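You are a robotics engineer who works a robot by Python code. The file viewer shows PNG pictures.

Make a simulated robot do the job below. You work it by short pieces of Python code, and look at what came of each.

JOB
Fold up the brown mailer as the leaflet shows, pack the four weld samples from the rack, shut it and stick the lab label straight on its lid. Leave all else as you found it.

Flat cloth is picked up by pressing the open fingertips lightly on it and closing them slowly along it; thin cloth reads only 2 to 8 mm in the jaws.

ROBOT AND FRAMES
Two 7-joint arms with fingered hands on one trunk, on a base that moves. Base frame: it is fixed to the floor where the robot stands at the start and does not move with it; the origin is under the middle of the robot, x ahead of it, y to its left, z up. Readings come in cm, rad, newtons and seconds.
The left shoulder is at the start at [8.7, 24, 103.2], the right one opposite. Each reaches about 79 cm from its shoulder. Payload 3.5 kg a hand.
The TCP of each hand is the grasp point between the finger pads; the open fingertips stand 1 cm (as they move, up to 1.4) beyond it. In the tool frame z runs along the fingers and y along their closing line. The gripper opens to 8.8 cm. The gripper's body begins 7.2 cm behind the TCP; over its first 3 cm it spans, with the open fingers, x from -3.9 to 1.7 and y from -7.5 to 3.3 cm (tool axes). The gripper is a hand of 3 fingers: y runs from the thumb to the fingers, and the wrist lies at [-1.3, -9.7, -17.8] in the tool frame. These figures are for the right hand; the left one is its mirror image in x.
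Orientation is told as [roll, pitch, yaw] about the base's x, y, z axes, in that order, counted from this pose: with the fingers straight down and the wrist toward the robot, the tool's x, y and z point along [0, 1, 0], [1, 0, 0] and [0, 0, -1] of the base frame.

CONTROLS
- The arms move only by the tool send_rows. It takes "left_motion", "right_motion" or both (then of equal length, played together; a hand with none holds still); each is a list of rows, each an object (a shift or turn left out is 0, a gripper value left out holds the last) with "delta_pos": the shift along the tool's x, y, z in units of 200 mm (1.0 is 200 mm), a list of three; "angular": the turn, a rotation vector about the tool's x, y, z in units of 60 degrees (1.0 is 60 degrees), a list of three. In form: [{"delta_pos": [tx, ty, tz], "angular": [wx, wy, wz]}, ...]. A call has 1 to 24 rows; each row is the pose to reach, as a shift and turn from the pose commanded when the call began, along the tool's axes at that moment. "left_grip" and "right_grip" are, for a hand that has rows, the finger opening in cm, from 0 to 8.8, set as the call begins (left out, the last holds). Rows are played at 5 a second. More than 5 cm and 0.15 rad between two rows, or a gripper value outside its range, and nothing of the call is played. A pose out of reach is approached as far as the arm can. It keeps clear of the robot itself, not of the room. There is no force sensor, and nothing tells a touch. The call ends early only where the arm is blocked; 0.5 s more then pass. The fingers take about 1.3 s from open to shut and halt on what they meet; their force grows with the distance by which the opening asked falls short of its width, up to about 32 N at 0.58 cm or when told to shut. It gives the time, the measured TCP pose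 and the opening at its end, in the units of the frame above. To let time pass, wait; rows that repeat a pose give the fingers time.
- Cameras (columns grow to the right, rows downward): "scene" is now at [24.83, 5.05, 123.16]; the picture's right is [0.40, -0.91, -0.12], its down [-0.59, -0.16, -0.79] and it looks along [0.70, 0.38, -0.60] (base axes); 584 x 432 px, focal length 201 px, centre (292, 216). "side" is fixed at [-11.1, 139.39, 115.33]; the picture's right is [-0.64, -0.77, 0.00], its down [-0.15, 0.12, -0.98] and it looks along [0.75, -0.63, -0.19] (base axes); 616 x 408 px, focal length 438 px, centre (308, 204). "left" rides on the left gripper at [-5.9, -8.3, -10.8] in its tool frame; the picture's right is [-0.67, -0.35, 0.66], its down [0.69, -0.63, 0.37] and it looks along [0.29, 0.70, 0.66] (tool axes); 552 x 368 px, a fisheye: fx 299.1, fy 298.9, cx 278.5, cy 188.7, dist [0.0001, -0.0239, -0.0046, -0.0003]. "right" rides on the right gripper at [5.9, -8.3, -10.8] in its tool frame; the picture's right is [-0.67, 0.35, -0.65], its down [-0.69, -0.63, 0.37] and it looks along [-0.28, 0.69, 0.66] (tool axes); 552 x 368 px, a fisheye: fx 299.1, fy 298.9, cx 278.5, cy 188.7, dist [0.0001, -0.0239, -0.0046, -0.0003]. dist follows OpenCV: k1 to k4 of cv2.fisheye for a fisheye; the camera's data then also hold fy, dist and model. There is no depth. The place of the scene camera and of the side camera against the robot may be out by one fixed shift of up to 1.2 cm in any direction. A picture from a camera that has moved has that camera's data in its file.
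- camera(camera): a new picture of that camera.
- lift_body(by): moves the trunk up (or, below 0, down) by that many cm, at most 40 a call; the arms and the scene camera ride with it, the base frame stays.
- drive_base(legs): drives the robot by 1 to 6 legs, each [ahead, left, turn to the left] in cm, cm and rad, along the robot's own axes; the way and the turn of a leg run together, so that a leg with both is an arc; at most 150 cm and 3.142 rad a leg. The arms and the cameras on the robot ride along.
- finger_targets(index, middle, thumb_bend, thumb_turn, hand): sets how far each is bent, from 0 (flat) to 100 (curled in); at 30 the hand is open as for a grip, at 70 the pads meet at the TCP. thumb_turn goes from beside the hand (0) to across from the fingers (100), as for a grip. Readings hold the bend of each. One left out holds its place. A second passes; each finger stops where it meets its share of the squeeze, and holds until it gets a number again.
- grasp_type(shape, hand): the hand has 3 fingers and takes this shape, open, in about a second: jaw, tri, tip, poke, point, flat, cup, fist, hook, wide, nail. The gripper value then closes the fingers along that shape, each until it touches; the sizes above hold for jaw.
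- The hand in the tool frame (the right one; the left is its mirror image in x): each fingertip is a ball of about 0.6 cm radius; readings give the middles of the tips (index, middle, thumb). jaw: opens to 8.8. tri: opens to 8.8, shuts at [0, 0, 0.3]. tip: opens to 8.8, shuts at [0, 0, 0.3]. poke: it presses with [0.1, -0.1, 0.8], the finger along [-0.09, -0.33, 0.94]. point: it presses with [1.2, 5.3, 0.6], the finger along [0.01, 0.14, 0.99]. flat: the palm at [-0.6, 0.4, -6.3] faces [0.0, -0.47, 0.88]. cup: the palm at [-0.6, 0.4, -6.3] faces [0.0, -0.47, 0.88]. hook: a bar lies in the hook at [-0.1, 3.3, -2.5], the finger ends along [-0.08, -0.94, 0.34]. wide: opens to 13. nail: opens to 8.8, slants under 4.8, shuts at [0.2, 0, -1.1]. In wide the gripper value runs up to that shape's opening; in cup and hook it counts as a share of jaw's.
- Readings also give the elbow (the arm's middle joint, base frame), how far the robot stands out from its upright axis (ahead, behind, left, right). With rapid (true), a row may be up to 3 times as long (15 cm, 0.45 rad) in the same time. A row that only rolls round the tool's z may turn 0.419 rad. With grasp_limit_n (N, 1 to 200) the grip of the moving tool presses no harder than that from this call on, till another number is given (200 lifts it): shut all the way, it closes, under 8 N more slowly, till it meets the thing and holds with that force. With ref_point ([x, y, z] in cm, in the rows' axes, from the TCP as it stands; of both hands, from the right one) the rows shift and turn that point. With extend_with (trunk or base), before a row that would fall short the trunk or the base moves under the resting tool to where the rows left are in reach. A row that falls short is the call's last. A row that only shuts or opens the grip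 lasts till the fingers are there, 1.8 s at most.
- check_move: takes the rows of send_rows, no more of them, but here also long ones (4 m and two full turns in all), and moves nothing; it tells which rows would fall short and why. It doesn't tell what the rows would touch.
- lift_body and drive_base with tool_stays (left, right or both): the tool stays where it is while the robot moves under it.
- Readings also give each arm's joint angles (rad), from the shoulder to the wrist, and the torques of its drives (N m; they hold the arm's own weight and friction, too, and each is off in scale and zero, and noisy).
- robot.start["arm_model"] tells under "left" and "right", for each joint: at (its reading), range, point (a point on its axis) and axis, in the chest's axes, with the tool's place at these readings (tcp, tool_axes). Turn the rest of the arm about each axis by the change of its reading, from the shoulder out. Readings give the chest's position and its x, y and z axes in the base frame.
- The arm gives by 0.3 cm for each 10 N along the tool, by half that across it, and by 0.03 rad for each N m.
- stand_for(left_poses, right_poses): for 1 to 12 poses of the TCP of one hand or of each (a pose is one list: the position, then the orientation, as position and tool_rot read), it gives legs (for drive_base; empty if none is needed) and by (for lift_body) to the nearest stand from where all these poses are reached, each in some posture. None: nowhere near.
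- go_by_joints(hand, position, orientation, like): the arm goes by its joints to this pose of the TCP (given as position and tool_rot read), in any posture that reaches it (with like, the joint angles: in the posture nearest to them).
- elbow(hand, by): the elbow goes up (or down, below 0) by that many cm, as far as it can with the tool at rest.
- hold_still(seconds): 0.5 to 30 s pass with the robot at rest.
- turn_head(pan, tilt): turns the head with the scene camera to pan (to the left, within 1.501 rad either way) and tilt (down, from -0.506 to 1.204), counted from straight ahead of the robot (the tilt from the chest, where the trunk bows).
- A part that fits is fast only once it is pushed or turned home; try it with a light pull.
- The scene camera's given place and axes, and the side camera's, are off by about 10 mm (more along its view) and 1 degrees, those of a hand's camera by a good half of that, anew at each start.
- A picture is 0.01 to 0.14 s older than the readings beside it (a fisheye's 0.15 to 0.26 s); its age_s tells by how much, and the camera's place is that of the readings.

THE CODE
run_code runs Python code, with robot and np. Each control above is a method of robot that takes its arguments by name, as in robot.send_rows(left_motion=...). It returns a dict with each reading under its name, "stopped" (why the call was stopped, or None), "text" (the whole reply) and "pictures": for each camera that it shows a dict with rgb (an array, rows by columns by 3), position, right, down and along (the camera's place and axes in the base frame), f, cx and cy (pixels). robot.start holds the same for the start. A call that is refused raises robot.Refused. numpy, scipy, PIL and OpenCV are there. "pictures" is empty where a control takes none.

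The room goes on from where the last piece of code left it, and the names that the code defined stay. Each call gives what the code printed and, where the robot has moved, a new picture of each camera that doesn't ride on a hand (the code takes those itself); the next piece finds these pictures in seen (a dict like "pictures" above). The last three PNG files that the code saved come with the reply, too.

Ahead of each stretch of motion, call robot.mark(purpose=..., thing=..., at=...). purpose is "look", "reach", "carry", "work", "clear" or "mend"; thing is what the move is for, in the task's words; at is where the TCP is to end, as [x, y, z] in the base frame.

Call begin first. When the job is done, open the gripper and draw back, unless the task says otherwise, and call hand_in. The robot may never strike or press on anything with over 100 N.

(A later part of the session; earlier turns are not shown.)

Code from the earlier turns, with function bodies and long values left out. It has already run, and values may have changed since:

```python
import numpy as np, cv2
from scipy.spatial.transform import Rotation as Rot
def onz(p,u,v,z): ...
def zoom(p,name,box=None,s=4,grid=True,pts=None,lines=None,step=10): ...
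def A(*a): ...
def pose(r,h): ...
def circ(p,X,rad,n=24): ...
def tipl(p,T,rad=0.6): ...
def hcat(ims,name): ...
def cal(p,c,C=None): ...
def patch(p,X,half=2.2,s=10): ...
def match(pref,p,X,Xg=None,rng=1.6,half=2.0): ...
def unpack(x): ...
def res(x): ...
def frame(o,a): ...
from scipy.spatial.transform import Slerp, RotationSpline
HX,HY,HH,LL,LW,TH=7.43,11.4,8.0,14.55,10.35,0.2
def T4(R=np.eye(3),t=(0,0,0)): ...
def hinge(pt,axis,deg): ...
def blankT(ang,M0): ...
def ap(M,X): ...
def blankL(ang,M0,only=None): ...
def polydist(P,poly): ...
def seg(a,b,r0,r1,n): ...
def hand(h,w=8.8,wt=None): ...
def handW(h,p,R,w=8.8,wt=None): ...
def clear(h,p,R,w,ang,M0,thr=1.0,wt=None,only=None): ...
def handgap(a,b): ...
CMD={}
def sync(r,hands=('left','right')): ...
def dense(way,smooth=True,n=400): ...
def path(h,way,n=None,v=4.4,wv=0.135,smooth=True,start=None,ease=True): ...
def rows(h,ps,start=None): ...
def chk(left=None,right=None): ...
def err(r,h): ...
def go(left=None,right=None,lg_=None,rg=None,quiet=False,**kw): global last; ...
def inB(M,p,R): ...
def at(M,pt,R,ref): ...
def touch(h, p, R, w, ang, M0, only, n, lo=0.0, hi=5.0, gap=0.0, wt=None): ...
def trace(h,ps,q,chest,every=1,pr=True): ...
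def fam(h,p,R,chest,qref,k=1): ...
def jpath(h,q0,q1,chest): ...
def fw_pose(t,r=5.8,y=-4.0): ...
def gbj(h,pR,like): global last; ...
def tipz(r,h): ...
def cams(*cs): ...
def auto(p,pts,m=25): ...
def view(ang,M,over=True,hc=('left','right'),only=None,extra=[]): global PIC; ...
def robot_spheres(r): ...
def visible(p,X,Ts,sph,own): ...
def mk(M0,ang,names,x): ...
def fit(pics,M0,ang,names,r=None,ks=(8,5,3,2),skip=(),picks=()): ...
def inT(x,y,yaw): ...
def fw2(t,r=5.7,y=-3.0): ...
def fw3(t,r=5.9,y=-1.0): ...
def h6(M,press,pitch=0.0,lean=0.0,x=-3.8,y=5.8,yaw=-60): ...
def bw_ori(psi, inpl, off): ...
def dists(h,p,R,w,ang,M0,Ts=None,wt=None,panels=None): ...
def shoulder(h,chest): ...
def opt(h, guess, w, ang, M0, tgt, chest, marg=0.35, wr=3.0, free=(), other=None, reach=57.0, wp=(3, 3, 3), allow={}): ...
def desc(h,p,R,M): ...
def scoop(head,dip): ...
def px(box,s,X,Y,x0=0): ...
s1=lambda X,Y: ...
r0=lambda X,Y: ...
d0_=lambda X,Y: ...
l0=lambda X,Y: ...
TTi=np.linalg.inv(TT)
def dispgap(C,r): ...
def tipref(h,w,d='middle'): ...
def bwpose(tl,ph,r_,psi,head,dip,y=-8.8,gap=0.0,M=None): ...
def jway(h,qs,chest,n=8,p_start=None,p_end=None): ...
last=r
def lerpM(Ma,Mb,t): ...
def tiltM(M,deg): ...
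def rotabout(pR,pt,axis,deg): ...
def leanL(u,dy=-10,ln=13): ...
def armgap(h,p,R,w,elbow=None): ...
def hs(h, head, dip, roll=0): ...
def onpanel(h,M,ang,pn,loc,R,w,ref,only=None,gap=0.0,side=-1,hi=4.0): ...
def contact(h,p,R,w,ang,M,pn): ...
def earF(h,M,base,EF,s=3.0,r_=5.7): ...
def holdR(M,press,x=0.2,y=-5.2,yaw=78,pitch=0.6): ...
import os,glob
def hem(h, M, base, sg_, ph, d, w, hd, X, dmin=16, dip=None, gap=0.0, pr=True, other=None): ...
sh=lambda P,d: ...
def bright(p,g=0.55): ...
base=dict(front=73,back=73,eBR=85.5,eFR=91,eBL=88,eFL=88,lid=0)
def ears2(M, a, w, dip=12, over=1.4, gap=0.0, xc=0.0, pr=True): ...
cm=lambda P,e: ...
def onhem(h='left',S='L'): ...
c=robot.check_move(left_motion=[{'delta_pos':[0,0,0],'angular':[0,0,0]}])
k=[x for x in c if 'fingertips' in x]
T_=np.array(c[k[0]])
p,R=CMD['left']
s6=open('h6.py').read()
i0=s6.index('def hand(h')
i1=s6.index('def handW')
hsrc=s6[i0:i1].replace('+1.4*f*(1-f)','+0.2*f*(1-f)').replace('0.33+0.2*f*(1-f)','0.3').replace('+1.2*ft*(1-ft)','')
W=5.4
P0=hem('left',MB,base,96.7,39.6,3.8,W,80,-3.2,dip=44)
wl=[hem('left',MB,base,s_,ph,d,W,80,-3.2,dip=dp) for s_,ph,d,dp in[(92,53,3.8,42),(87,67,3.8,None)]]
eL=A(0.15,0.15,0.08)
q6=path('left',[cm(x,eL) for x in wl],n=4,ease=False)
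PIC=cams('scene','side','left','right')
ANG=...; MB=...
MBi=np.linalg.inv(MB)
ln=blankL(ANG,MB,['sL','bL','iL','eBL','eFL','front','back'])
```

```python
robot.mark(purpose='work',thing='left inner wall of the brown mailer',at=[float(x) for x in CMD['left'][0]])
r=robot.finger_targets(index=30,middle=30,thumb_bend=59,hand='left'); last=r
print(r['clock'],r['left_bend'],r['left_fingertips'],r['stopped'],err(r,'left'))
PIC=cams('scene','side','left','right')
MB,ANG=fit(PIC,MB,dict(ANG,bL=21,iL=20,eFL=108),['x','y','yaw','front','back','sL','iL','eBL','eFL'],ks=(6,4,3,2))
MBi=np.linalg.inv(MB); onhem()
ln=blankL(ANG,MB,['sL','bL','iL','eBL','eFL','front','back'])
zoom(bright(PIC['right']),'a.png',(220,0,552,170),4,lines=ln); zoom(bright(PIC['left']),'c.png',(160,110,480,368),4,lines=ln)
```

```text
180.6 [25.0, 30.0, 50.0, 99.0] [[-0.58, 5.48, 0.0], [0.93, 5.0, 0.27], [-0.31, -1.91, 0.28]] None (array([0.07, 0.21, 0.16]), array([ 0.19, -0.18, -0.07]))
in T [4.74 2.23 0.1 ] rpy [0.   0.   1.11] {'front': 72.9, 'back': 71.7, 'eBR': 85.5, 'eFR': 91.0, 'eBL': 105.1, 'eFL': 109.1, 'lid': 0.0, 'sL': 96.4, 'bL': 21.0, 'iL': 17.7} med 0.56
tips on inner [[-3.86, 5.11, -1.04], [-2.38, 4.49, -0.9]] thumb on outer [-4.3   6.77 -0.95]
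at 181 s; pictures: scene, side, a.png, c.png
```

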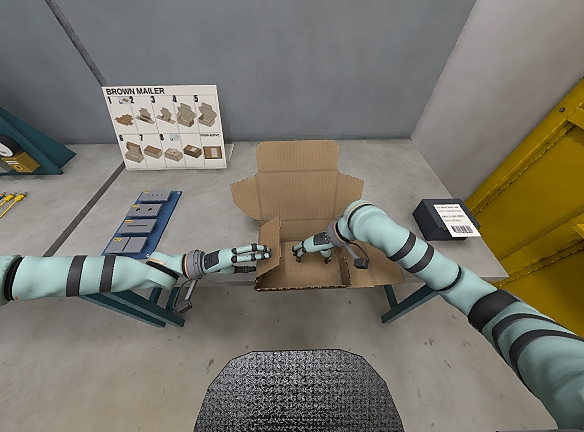

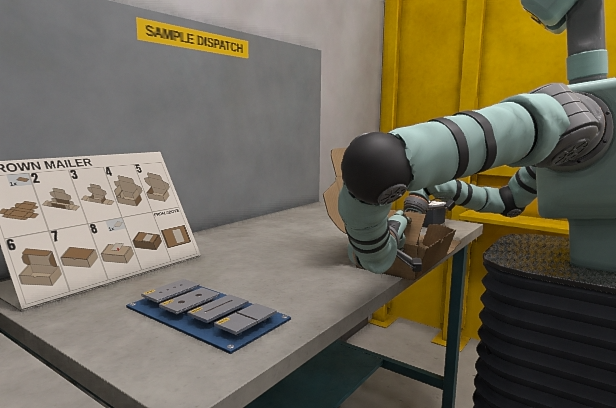

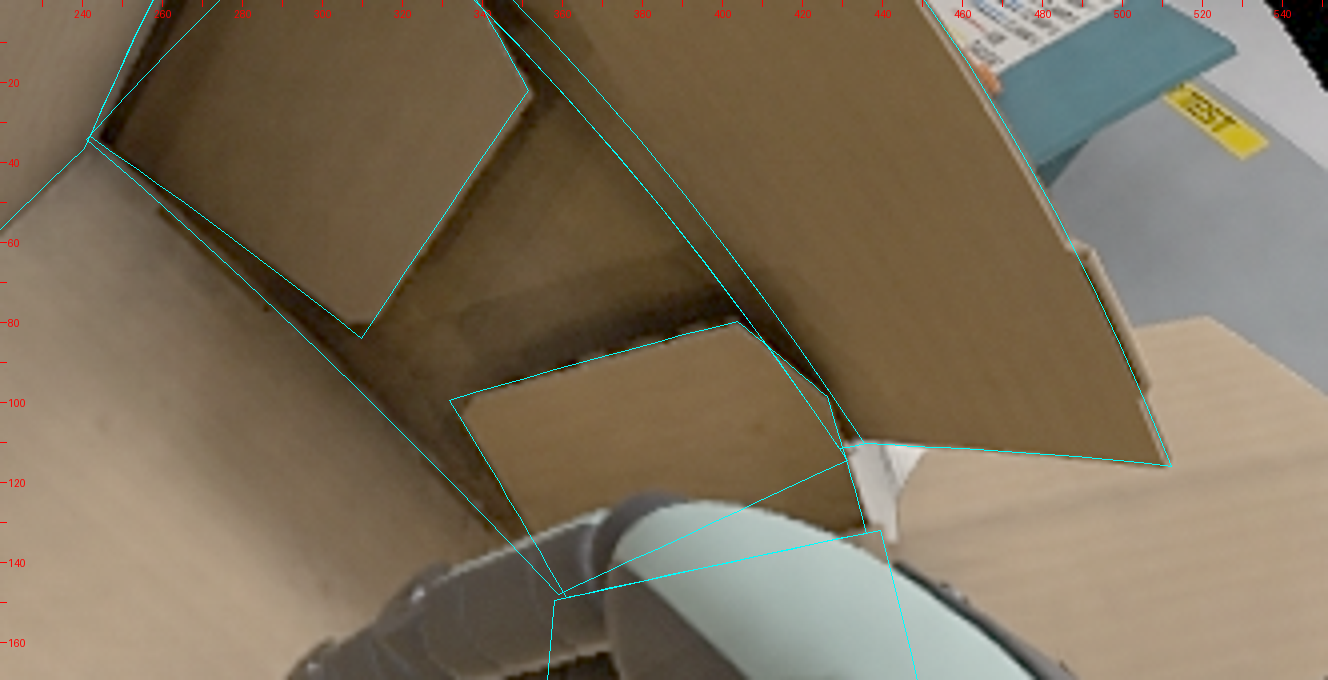

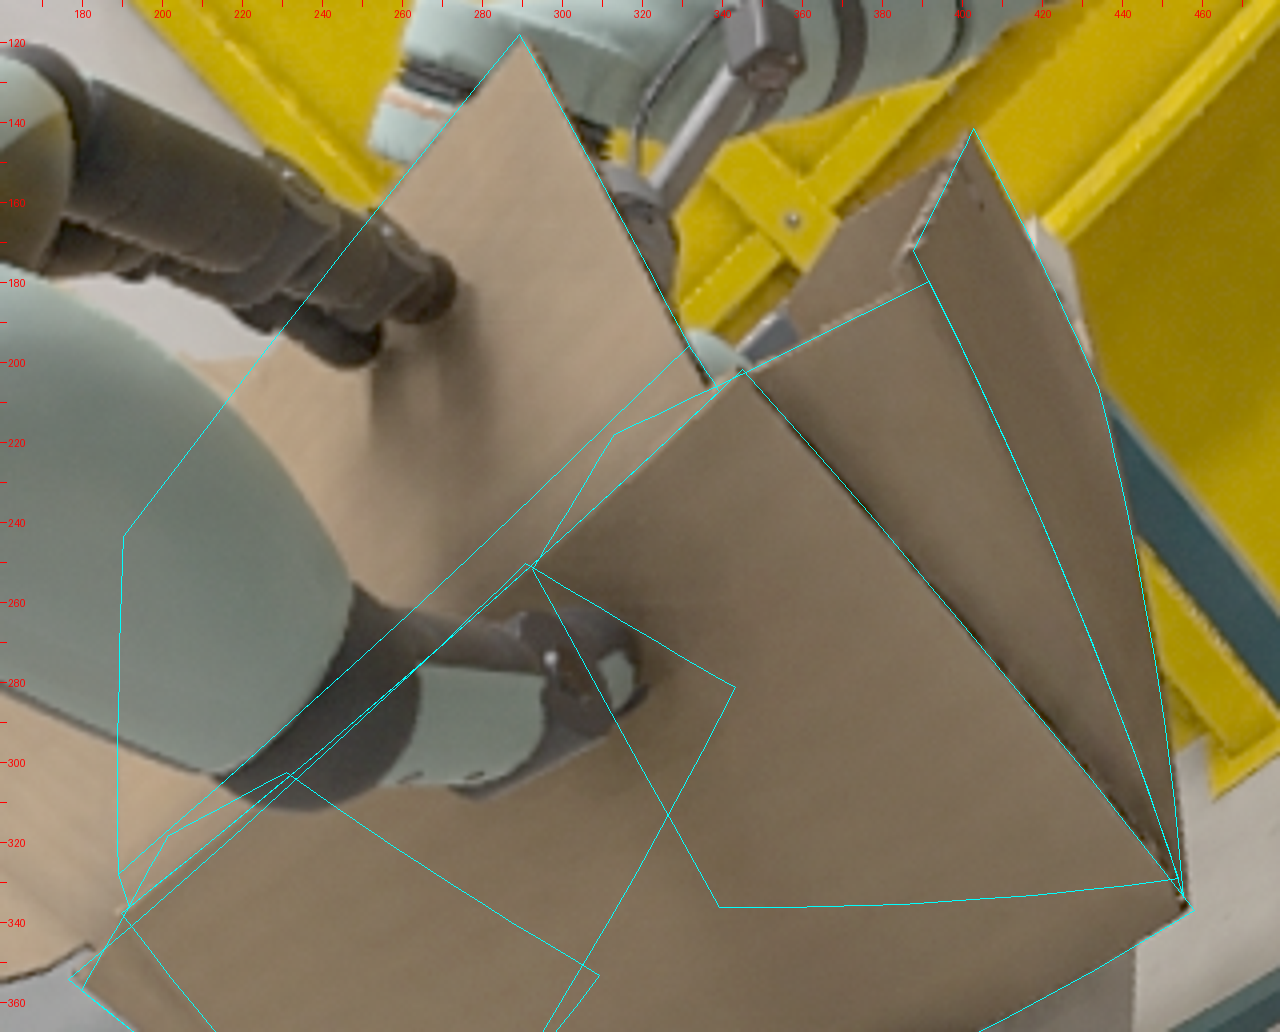

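```python
def ftips(h):
    c=robot.check_move(**{h+'_motion':[{'delta_pos':[0,0,0],'angular':[0,0,0]}]}); k=[x for x in c if 'fingertips' in x and x.startswith(h)][0]
    p,R=CMD[h]; return ((np.array(c[k])-p)@R).round(2)
for i in range(5): print(ftips('left').tolist())
p1_=cams('left')['left']; zoom(bright(p1_),'c.png',(160,110,480,368),4)
```

```text
[[-0.54, 5.61, -0.05], [0.94, 5.07, 0.23], [-0.11, -1.86, 0.22]]
[[-0.54, 5.61, -0.05], [0.94, 5.07, 0.23], [-0.11, -1.86, 0.22]]
[[-0.54, 5.61, -0.05], [0.94, 5.07, 0.23], [-0.11, -1.86, 0.22]]
[[-0.54, 5.61, -0.05], [0.94, 5.07, 0.23], [-0.11, -1.86, 0.22]]
[[-0.54, 5.61, -0.05], [0.94, 5.07, 0.23], [-0.11, -1.86, 0.22]]
at 181 s; pictures: scene, side, c.png
```

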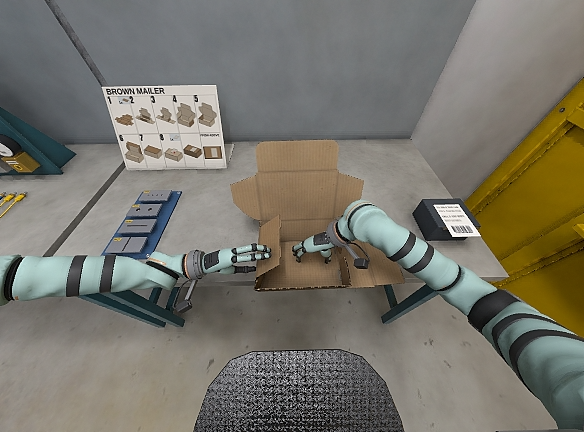

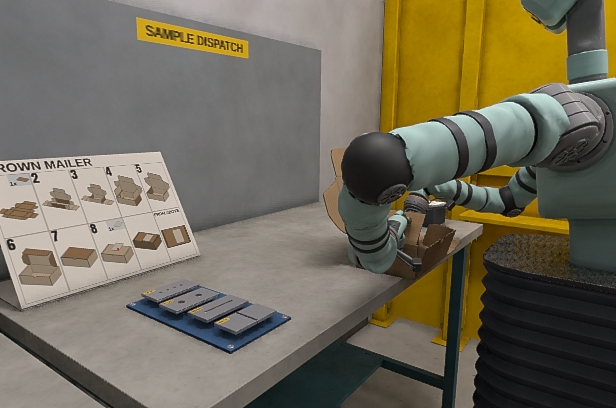

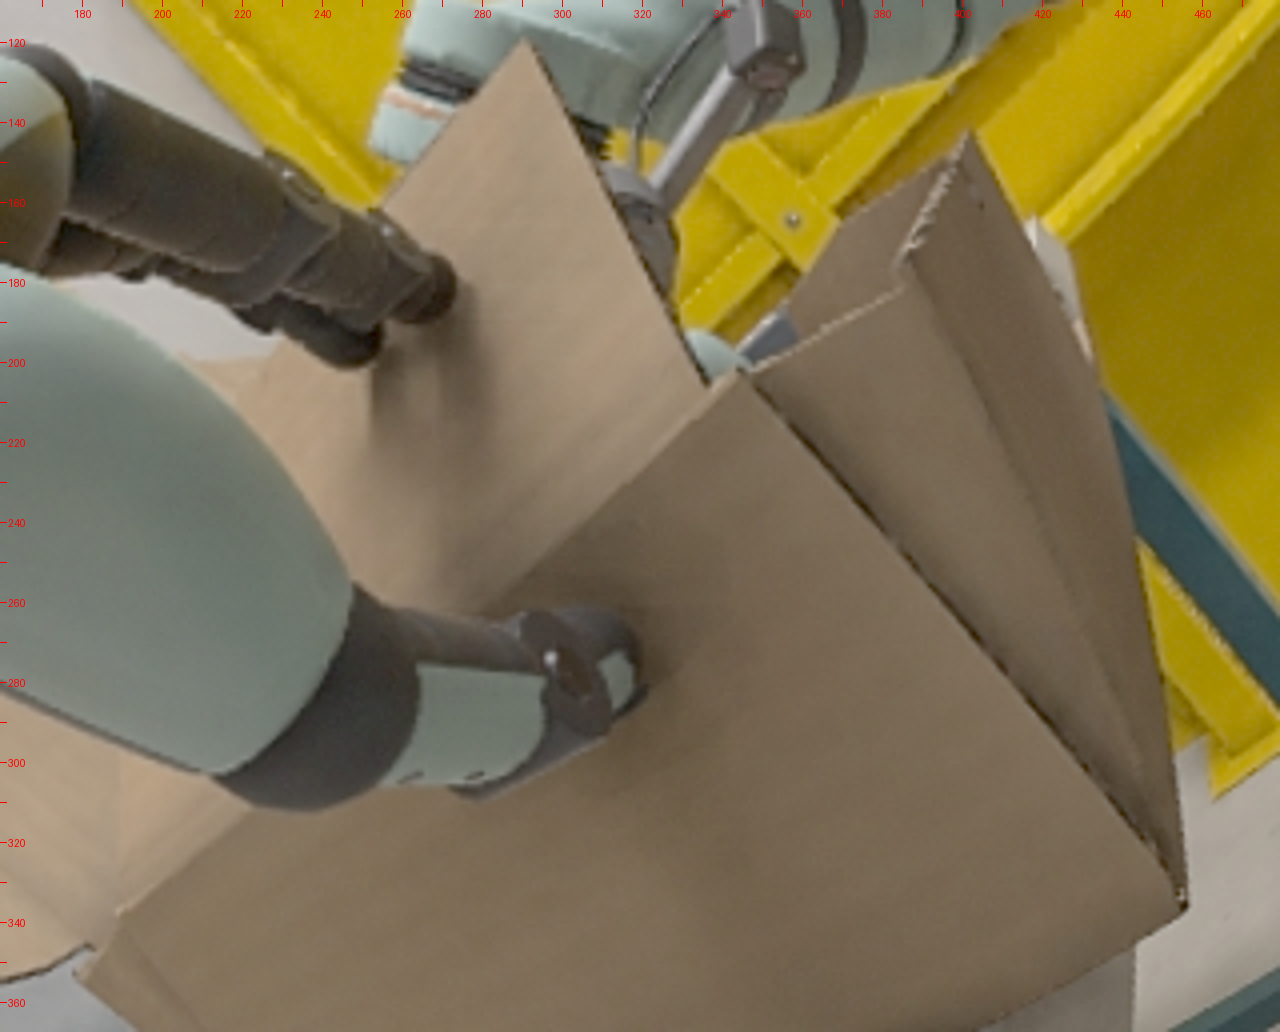

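```python
src='''
def hem2(h,M,base,sg_,ph,d,TP,hd,X,dip=None,tg=0.0,beta=None,pr=True,wm=None):
    # as hem, from fingertip places TP (index, middle, thumb) in the tool frame
    S='L' if h=='left' else 'R'; s=1 if h=='left' else -1; TP=np.array(TP,float)
    b=ph/2 if beta is None else beta
    a=dict(base); a['s'+S]=sg_; a['b'+S]=b; a['i'+S]=ph-b; Ts=blankT(a,M); Ti=np.linalg.inv(Ts['i'+S]); Tsi=np.linalg.inv(Ts['s'+S]); ref=TP[:2].mean(0)
    def at_(dp):
        Rw=M[:3,:3]@hs(h,-s*hd,dp,90); p=ap(Ts['i'+S],[X,s*(20.05+d),0])-Rw@ref
        p=p-Ts['i'+S][:3,2]*(ap(Ti,TP[:2]@Rw.T+p)[:,2].max()+0.7); L=ap(Tsi,p+Rw@TP[2])
        return (p,Rw),-L[2]-0.7,s*L[1]-HY
    if dip is None:
        dips=np.arange(10,100,0.25); g=np.array([at_(x)[1] for x in dips]); k=np.where(g>=tg)[0]; dip=dips[k[0]] if len(k) else dips[g.argmax()]
    P,g,zt=at_(dip)
    if pr:
        w=2*(ref[1]-0.6); wt=2*(-TP[2,1]-0.7)
        print((sg_,ph,d),'dip %.0f thumb gap %.2f at %.1f'%(dip,g,zt),'tcp',ap(np.linalg.inv(M),P[0]).round(2),clear(h,*P,w,a,M,0.4,wt=wt))
    return P
'''
open('h16.py','w').write(src); exec(src)
TP=[[-0.54,5.45,0.0],[0.94,5.05,0.23],[-0.1,-1.86,0.22]]
print(ap(MBi,pose(last,'left')[0]))
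wl=[hem2('left',MB,base,s_,ph,d,TP,80,-3.2,dip=dp) for s_,ph,d,dp in[(96.4,39,4.8,37),(95,55,4.9,45),(92,68,4.9,None),(87,80,4.9,None),(87,100,4.9,None),(87,115,4.9,None)]]
```

```text
[-3.84 10.71  8.52]
(96.4, 39, 4.8) dip 37 thumb gap 0.06 at 6.7 tcp [-3.96 10.5   8.32] {'eFL': (-0.54, 'thumb'), 'sL': (0.04, 'thumb'), 'iL': (-0.06, 'index')}
(95, 55, 4.9) dip 45 thumb gap -0.19 at 6.5 tcp [-4.06 10.21  8.03] {'eFL': (-0.61, 'thumb'), 'sL': (-0.22, 'thumb'), 'iL': (-0.0, 'middle')}
(92, 68, 4.9) dip 53 thumb gap 0.01 at 6.6 tcp [-4.13 10.57  7.89] {'eFL': (-0.06, 'thumb'), 'sL': (-0.01, 'thumb'), 'iL': (0.01, 'middle')}
(87, 80, 4.9) dip 54 thumb gap 0.01 at 6.3 tcp [-4.15 11.09  7.49] {'sL': (-0.01, 'thumb'), 'iL': (0.03, 'middle')}
(87, 100, 4.9) dip 61 thumb gap 0.00 at 5.2 tcp [-4.2  10.9   6.29] {'sL': (-0.01, 'thumb'), 'iL': (0.08, 'middle')}
(87, 115, 4.9) dip 60 thumb gap 0.01 at 3.8 tcp [-4.19 10.86  4.87] {'sL': (-0.0, 'thumb'), 'iL': (0.13, 'middle')}
at 181 s; pictures: none, as the robot has not moved
```

```python
wl=[hem2('left',MB,base,s_,ph,d,TP,80,-3.2,dip=dp,pr=False) for s_,ph,d,dp in[(95,55,4.9,47),(92,68,4.9,None),(86,79,4.9,None)]]
q7=path('left',wl,n=5,ease=False)
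r=go(left=q7); print(r['left_bend'])
PIC=cams('scene','side','left','right')
MB,ANG=fit(PIC,MB,dict(base,sL=89,bL=37,iL=37,eBL=92,eFL=92),['x','y','yaw','front','back','sL','iL','eBL','eFL'],ks=(8,6,4,3,2))
MBi=np.linalg.inv(MB); onhem()
ln=blankL(ANG,MB,['sL','bL','iL','eBL','eFL','front','back'])
zoom(bright(PIC['right']),'a.png',(220,0,552,200),4,lines=ln); zoom(bright(PIC['left']),'c.png',(160,80,500,368),3.6,lines=ln)
```

```text
left t 182.2 err [0.07 0.15 0.39] [-0.48 -0.22  0.25] w 4.84 q [1.182, 1.335, -1.696, 2.176, 0.614, 0.384, 0.237] tips [[-0.51, 4.4, 0.46], [1.07, 4.75, 0.39], [-0.12, -2.02, 0.28]]
[34.0, 31.0, 48.0, 99.0]
in T [4.74 2.35 0.1 ] rpy [0.   0.   0.96] {'front': 71.7, 'back': 72.1, 'eBR': 85.5, 'eFR': 91.0, 'eBL': 107.5, 'eFL': 96.2, 'lid': 0.0, 'sL': 96.2, 'bL': 37.0, 'iL': 20.9} med 0.57
tips on inner [[-3.89, 3.18, -0.47], [-2.29, 3.25, -0.73]] thumb on outer [-4.44  6.3  -1.91]
at 182 s; pictures: scene, side, a.png, c.png
```

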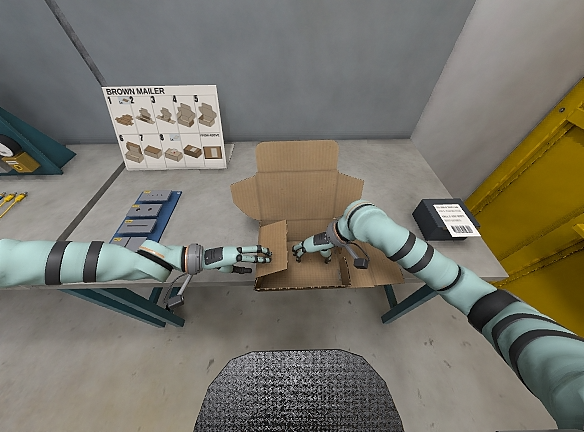

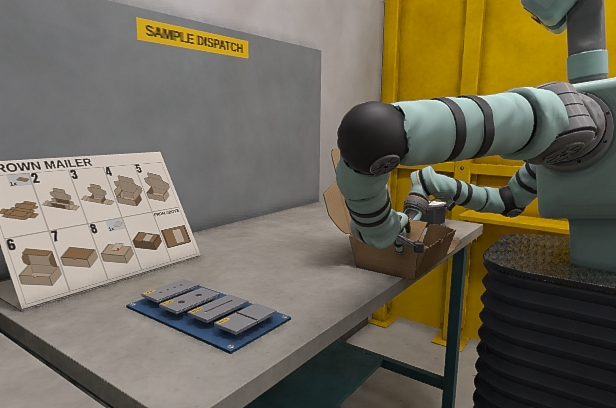

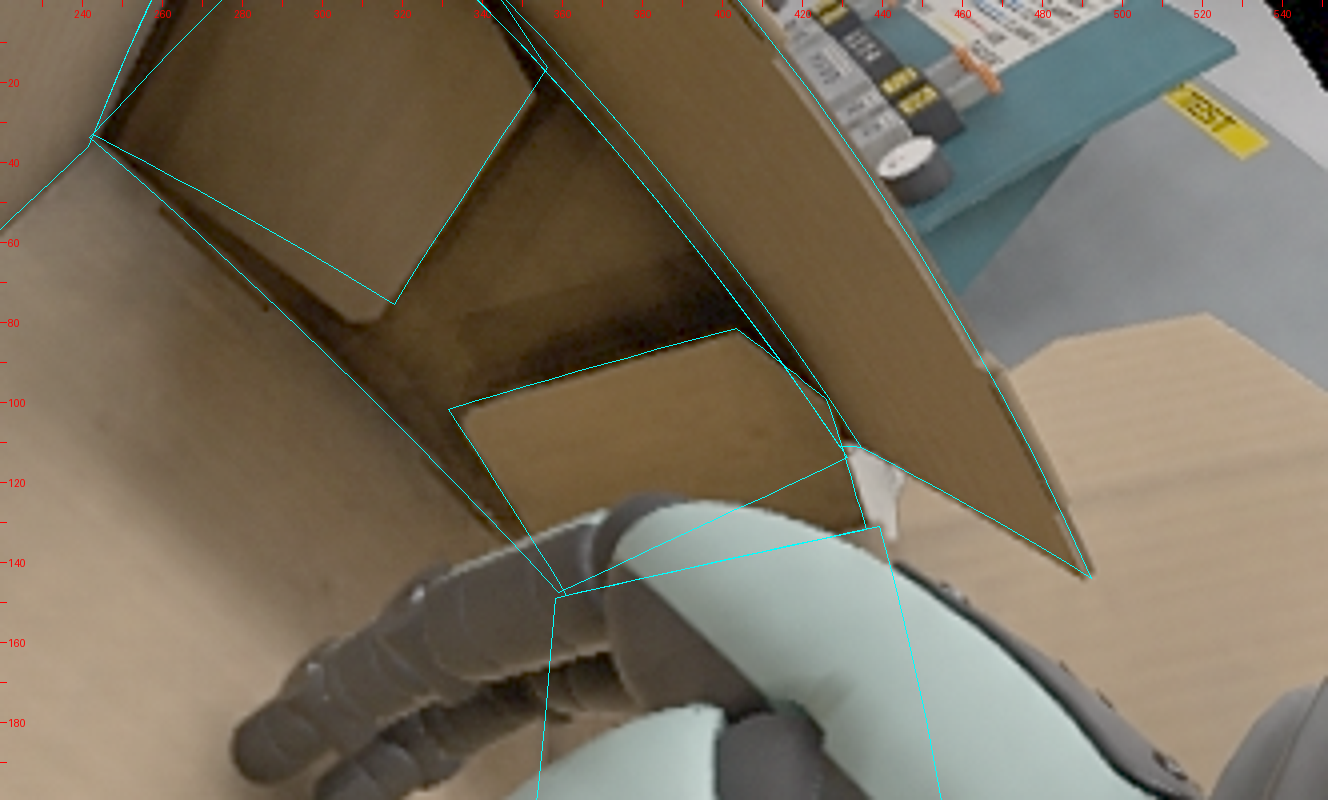

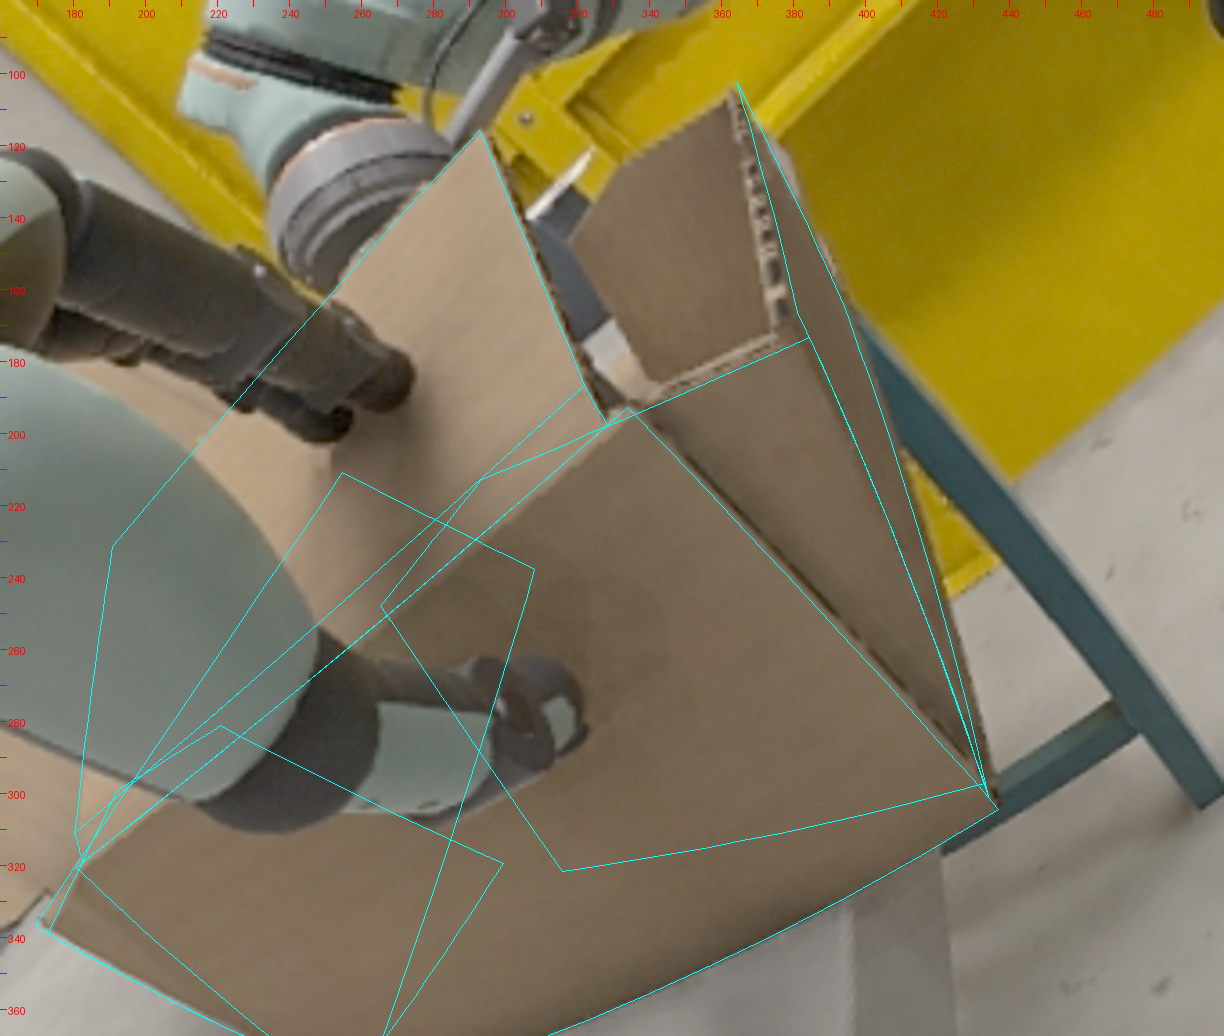

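```python
MB,ANG=fit(PIC,MB,dict(ANG,eFL=109,bL=29,iL=29),['x','y','yaw','front','back','sL','iL','eBL','eFL','eFR','eBR'],ks=(4,3,2))
MBi=np.linalg.inv(MB); print(ftips('left').tolist(),last['left_joint torques'])
base=dict(ANG); Eg=ears2(MB,base,8.8,gap=0.4)
R0r=CMD['right'][1]; p0r=pose(last,'right')[0]; sl=Slerp([0,1],Rot.from_matrix([R0r,Eg[1]]))
way=[(p0r+MB[:3,:3]@A(0,-0.5,5.0),sl(0.03).as_matrix()),(ap(MB,A(0,-6.2,10.6)),sl(0.2).as_matrix()),(ap(MB,A(0,-8.6,12.4)),sl(0.6).as_matrix()),(Eg[0]+A(0,0,1.2),sl(0.96).as_matrix()),Eg]
qr=path('right',way,v=3.6,wv=0.145)
print([clear('right',p,R,8.8,base,MB,0.8) for p,R in qr]); c=chk(right=qr)
if 'every row is in reach' in c['text']:
    robot.mark(purpose='reach',thing='right ears of the brown mailer (to hold front and back walls upright)',at=[float(x) for x in qr[-1][0]])
    r=go(right=qr,rg=8.8)
    PIC=cams('scene','side','left','right')
    MB,ANG=fit(PIC,MB,ANG,['x','y','yaw','front','back','sL','iL','eFR','eBR'],ks=(6,4,3,2)); MBi=np.linalg.inv(MB); onhem()
    view(ANG,MB)
```

```text
in T [4.74 2.34 0.1 ] rpy [0.   0.   0.92] {'front': 71.6, 'back': 72.2, 'eBR': 86.1, 'eFR': 93.4, 'eBL': 107.4, 'eFL': 108.7, 'lid': 0.0, 'sL': 97.3, 'bL': 29.0, 'iL': 27.8} med 0.52
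[[-0.45, 4.47, 0.34], [1.08, 4.8, 0.34], [-0.05, -1.97, 0.24]] [5.65, 3.75, 1.91, 2.38, -0.06, -0.34, 0.04]
z 9.78 roll 5.2 ('thumb', array([-15.7, -16.6])) ('middle', array([ 15.8, -16.3])) {'eFR': (0.4, 'thumb'), 'eBR': (0.4, 'middle')}
[{}, {}, {}, {}, {}, {}, {}, {}, {}, {}, {}, {}, {}, {}, {'eFR': (0.4, 'thumb'), 'eBR': (0.4, 'middle')}]
every row is in reach
right fingertips at the last pose, as now bent (base frame): [[59.7, 42.1, 90.8], [60.4, 41.9, 89.4], [52.4, 39.7, 89.6]]
right t 186.4 err [-0.14  0.05  0.06] [0.06 0.1  0.08] w 8.57 q [-0.035, 0.461, -0.108, 2.105, 1.74, -0.84, 0.565] tips [[0.53, 4.85, 0.2], [-0.84, 5.05, 0.39], [-0.04, -5.04, 0.18]]
in T [4.43 2.87 0.1 ] rpy [0.   0.   2.64] {'front': 70.9, 'back': 67.8, 'eBR': 81.2, 'eFR': 81.1, 'eBL': 107.4, 'eFL': 108.7, 'lid': 0.0, 'sL': 97.7, 'bL': 29.0, 'iL': 24.3} med 1.02
tips on inner [[-3.33, 3.74, -0.05], [-1.4, 3.74, -0.36]] thumb on outer [-3.74  5.98 -1.65]
at 187 s; pictures: scene, side, a.png, b.png, c.png
```

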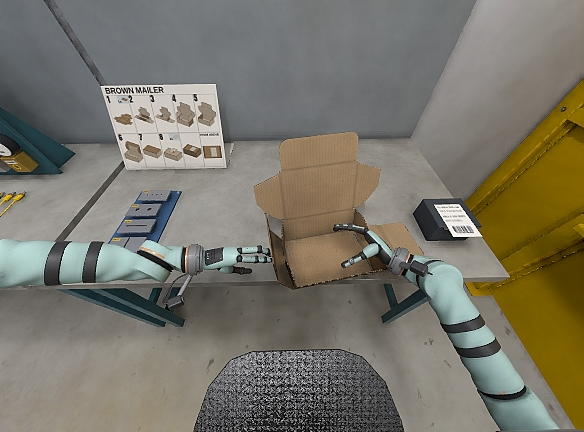

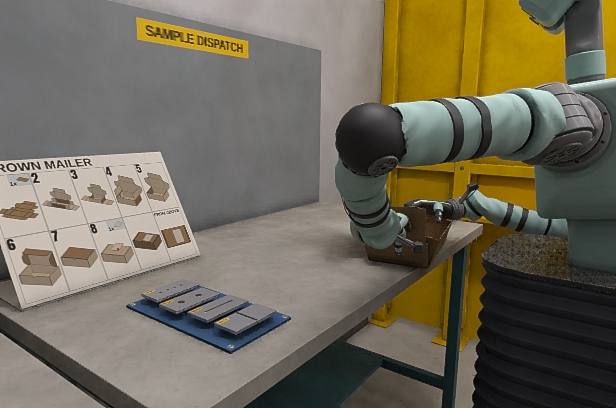

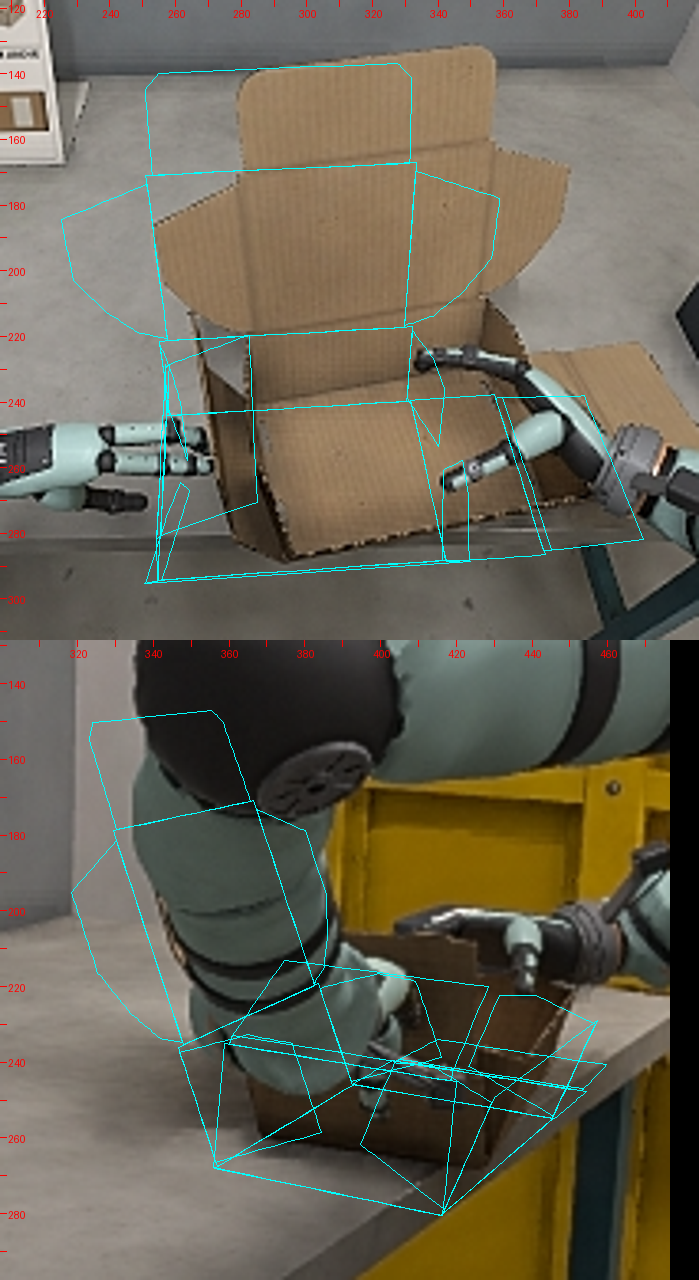

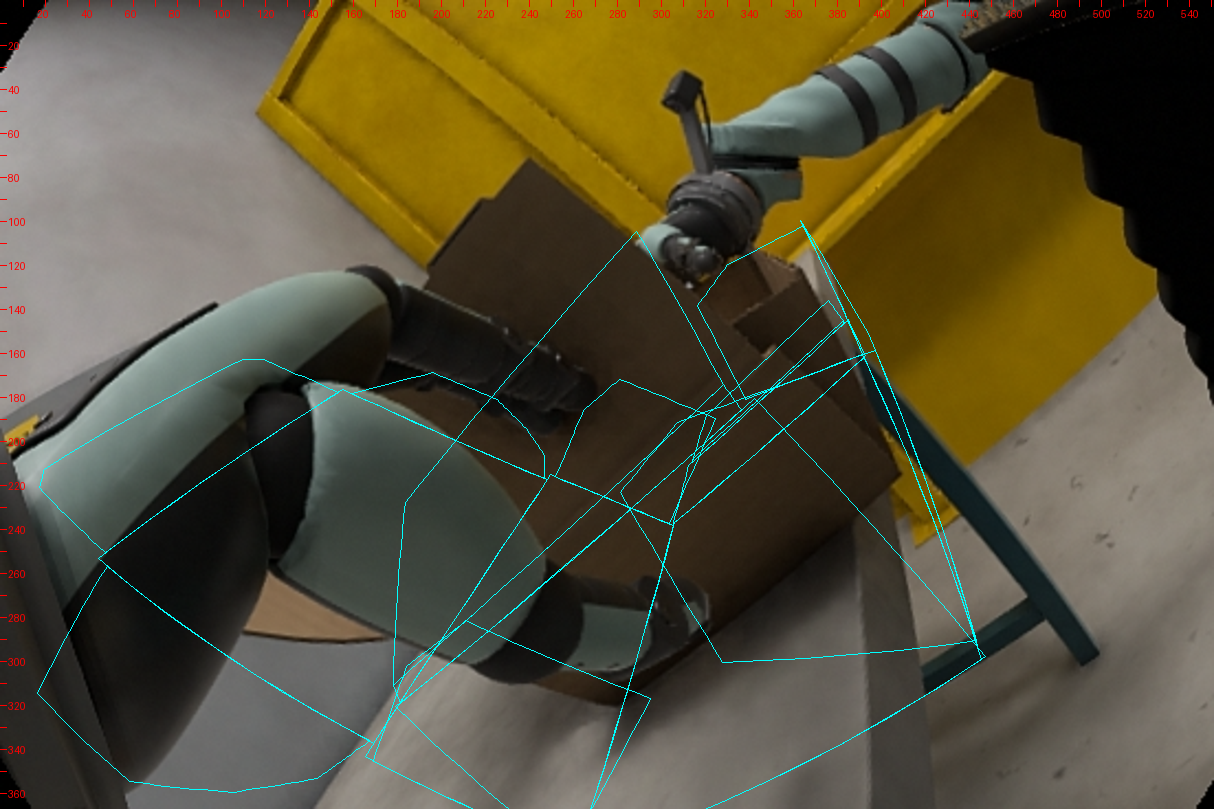

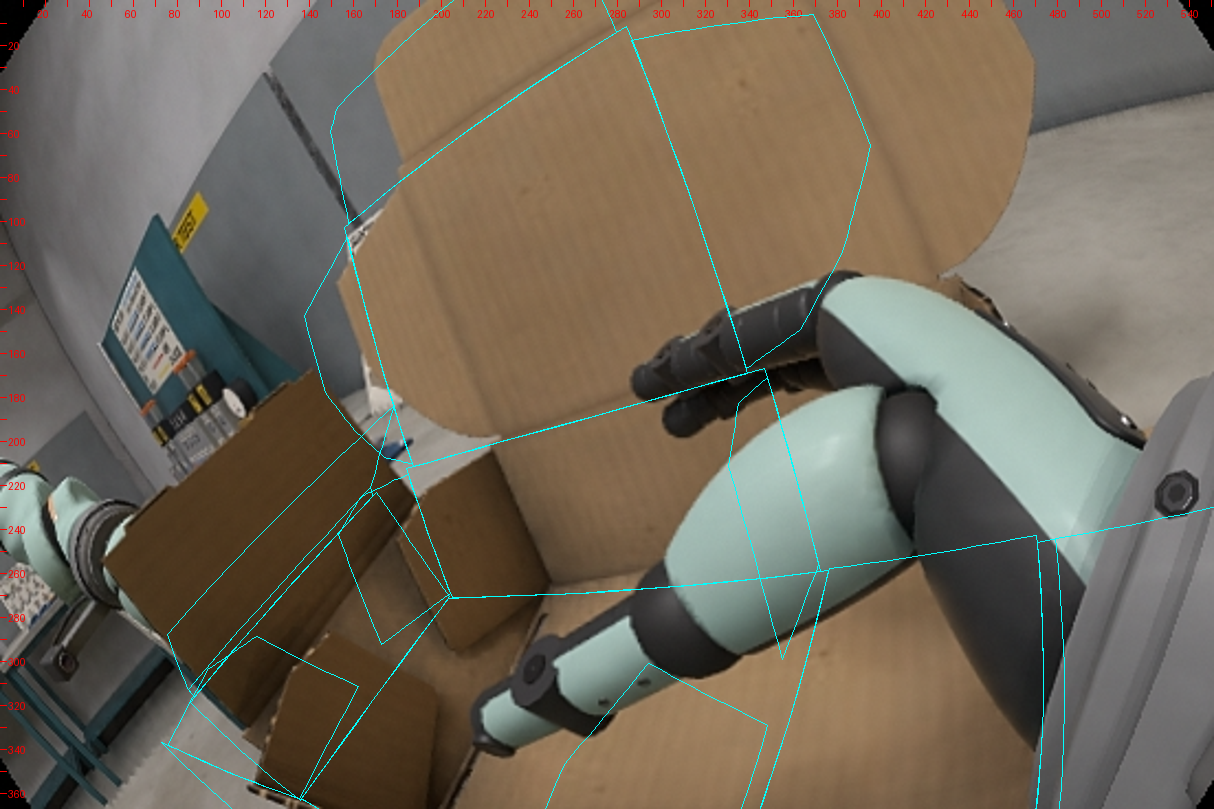

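```python
P=[ap(TTi,onz(PIC['scene'],u,v,80.2)) for u,v in((401,222),(290.5,238))]; print(P)
M0=inT(6.6,-4.2,11)
MB,ANG=fit(PIC,M0,dict(front=71,back=72,eBR=86,eFR=91,eBL=88,eFL=88,lid=0,sL=65,bL=10,iL=10),['x','y','yaw','front','back','sL','iL','eFR','eBR','eBL','eFL','lid'],ks=(14,10,8,6,4,3,2)); MBi=np.linalg.inv(MB); onhem()
view(ANG,MB)
```

```text
[array([ 18.57, -31.82,   0.15]), array([13.27,  4.44,  0.15])]
in T [ 6.86 -5.85  0.1 ] rpy [ 0.    0.   10.46] {'front': 71.6, 'back': 70.9, 'eBR': 86.3, 'eFR': 99.9, 'eBL': 49.7, 'eFL': 83.6, 'lid': 0.8, 'sL': 64.8, 'bL': 10.0, 'iL': 12.4} med 0.51
tips on inner [[-3.2, 2.49, -1.0], [-1.27, 2.75, -0.88]] thumb on outer [-2.84  9.92 -6.65]
at 187 s; pictures: a.png, b.png, c.png
```

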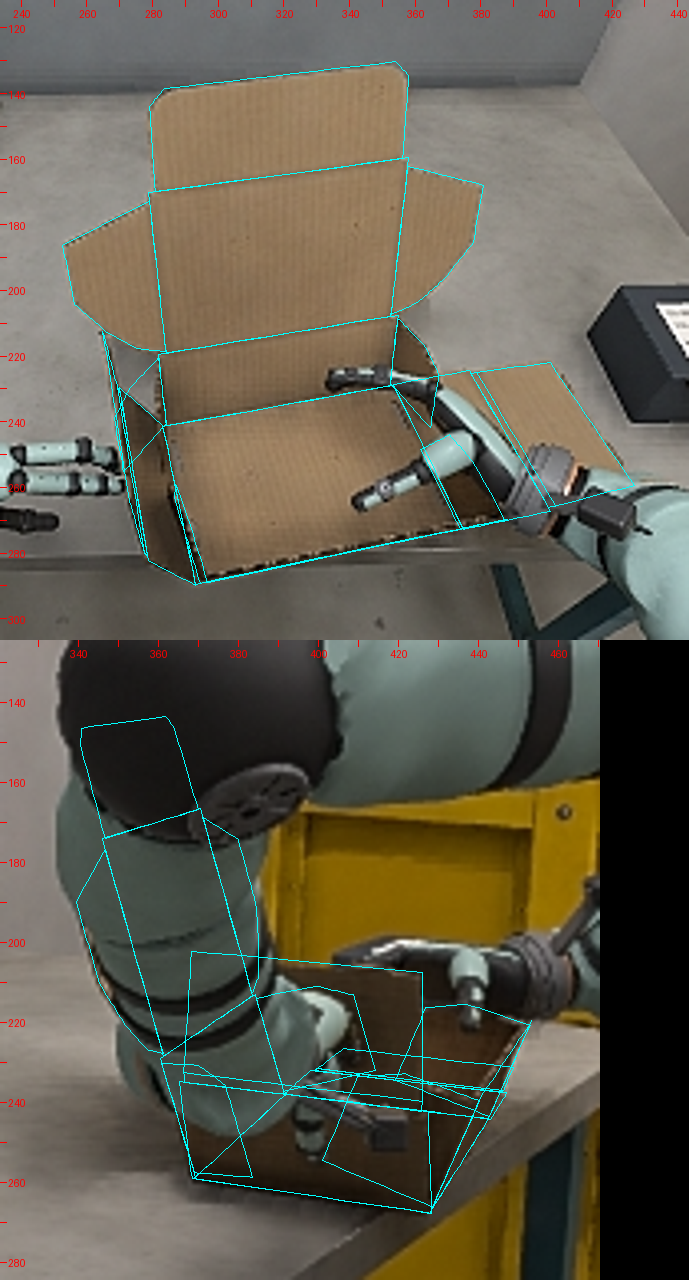

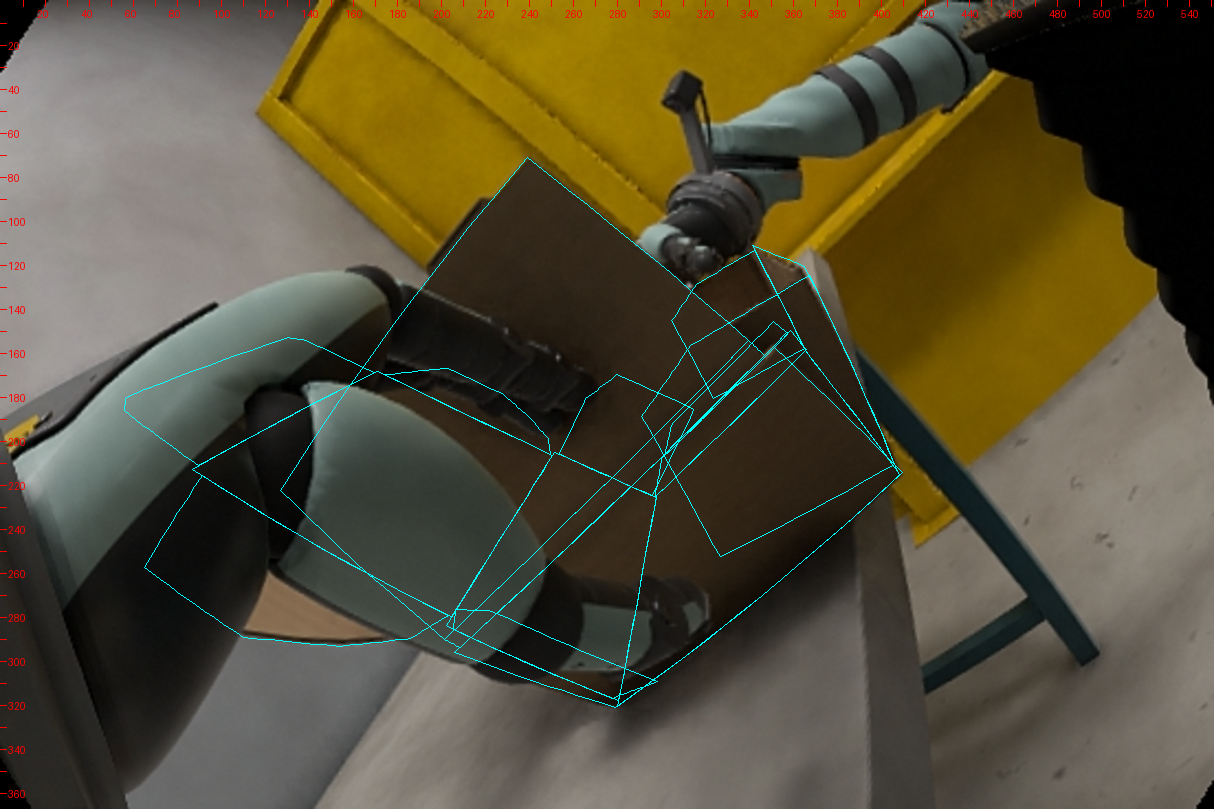

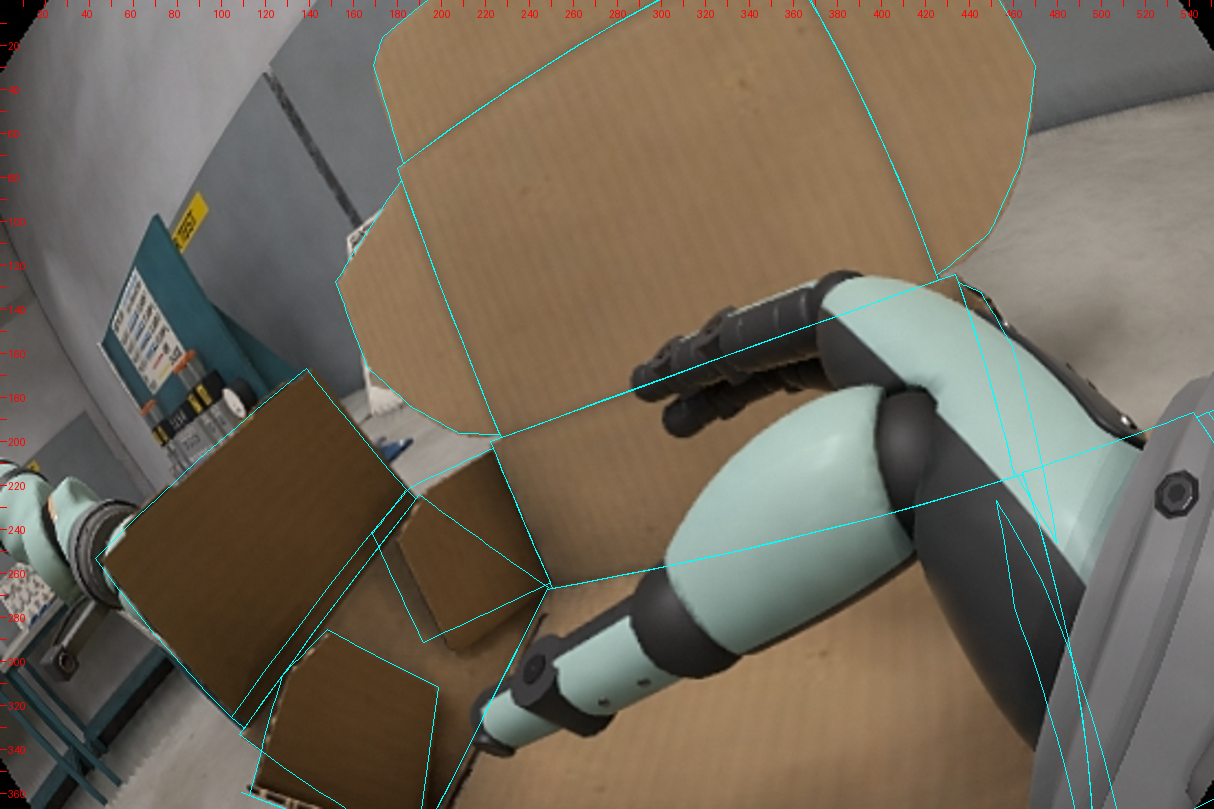

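```python
print(last['left_bend'],last['left_fingertips'],last['left_joint torques'],err(last,'left'))
for i in range(3): print(ftips('left').tolist())
ims=[zoom(bright(cams('left')['left']),'t.png',(120,110,360,330),2.6) for i in range(2)]
os.remove('t.png'); hcat(ims,'a.png')
```

```text
[31.0, 29.0, 48.0, 99.0] [[-0.55, 4.91, 0.31], [1.38, 5.18, 0.18], [-0.12, -2.02, 0.28]] [7.15, 3.27, 2.89, 2.12, 0.15, 0.45, 0.15] (array([0.11, 0.18, 0.06]), array([-0.14, -0.01,  0.1 ]))
[[-0.4, 5.0, 0.23], [0.99, 5.13, 0.21], [-0.09, -1.84, 0.22]]
[[-0.4, 5.0, 0.23], [0.99, 5.13, 0.21], [-0.09, -1.84, 0.22]]
[[-0.4, 5.0, 0.23], [0.99, 5.13, 0.21], [-0.09, -1.84, 0.22]]
at 187 s; pictures: scene, side, a.png
```

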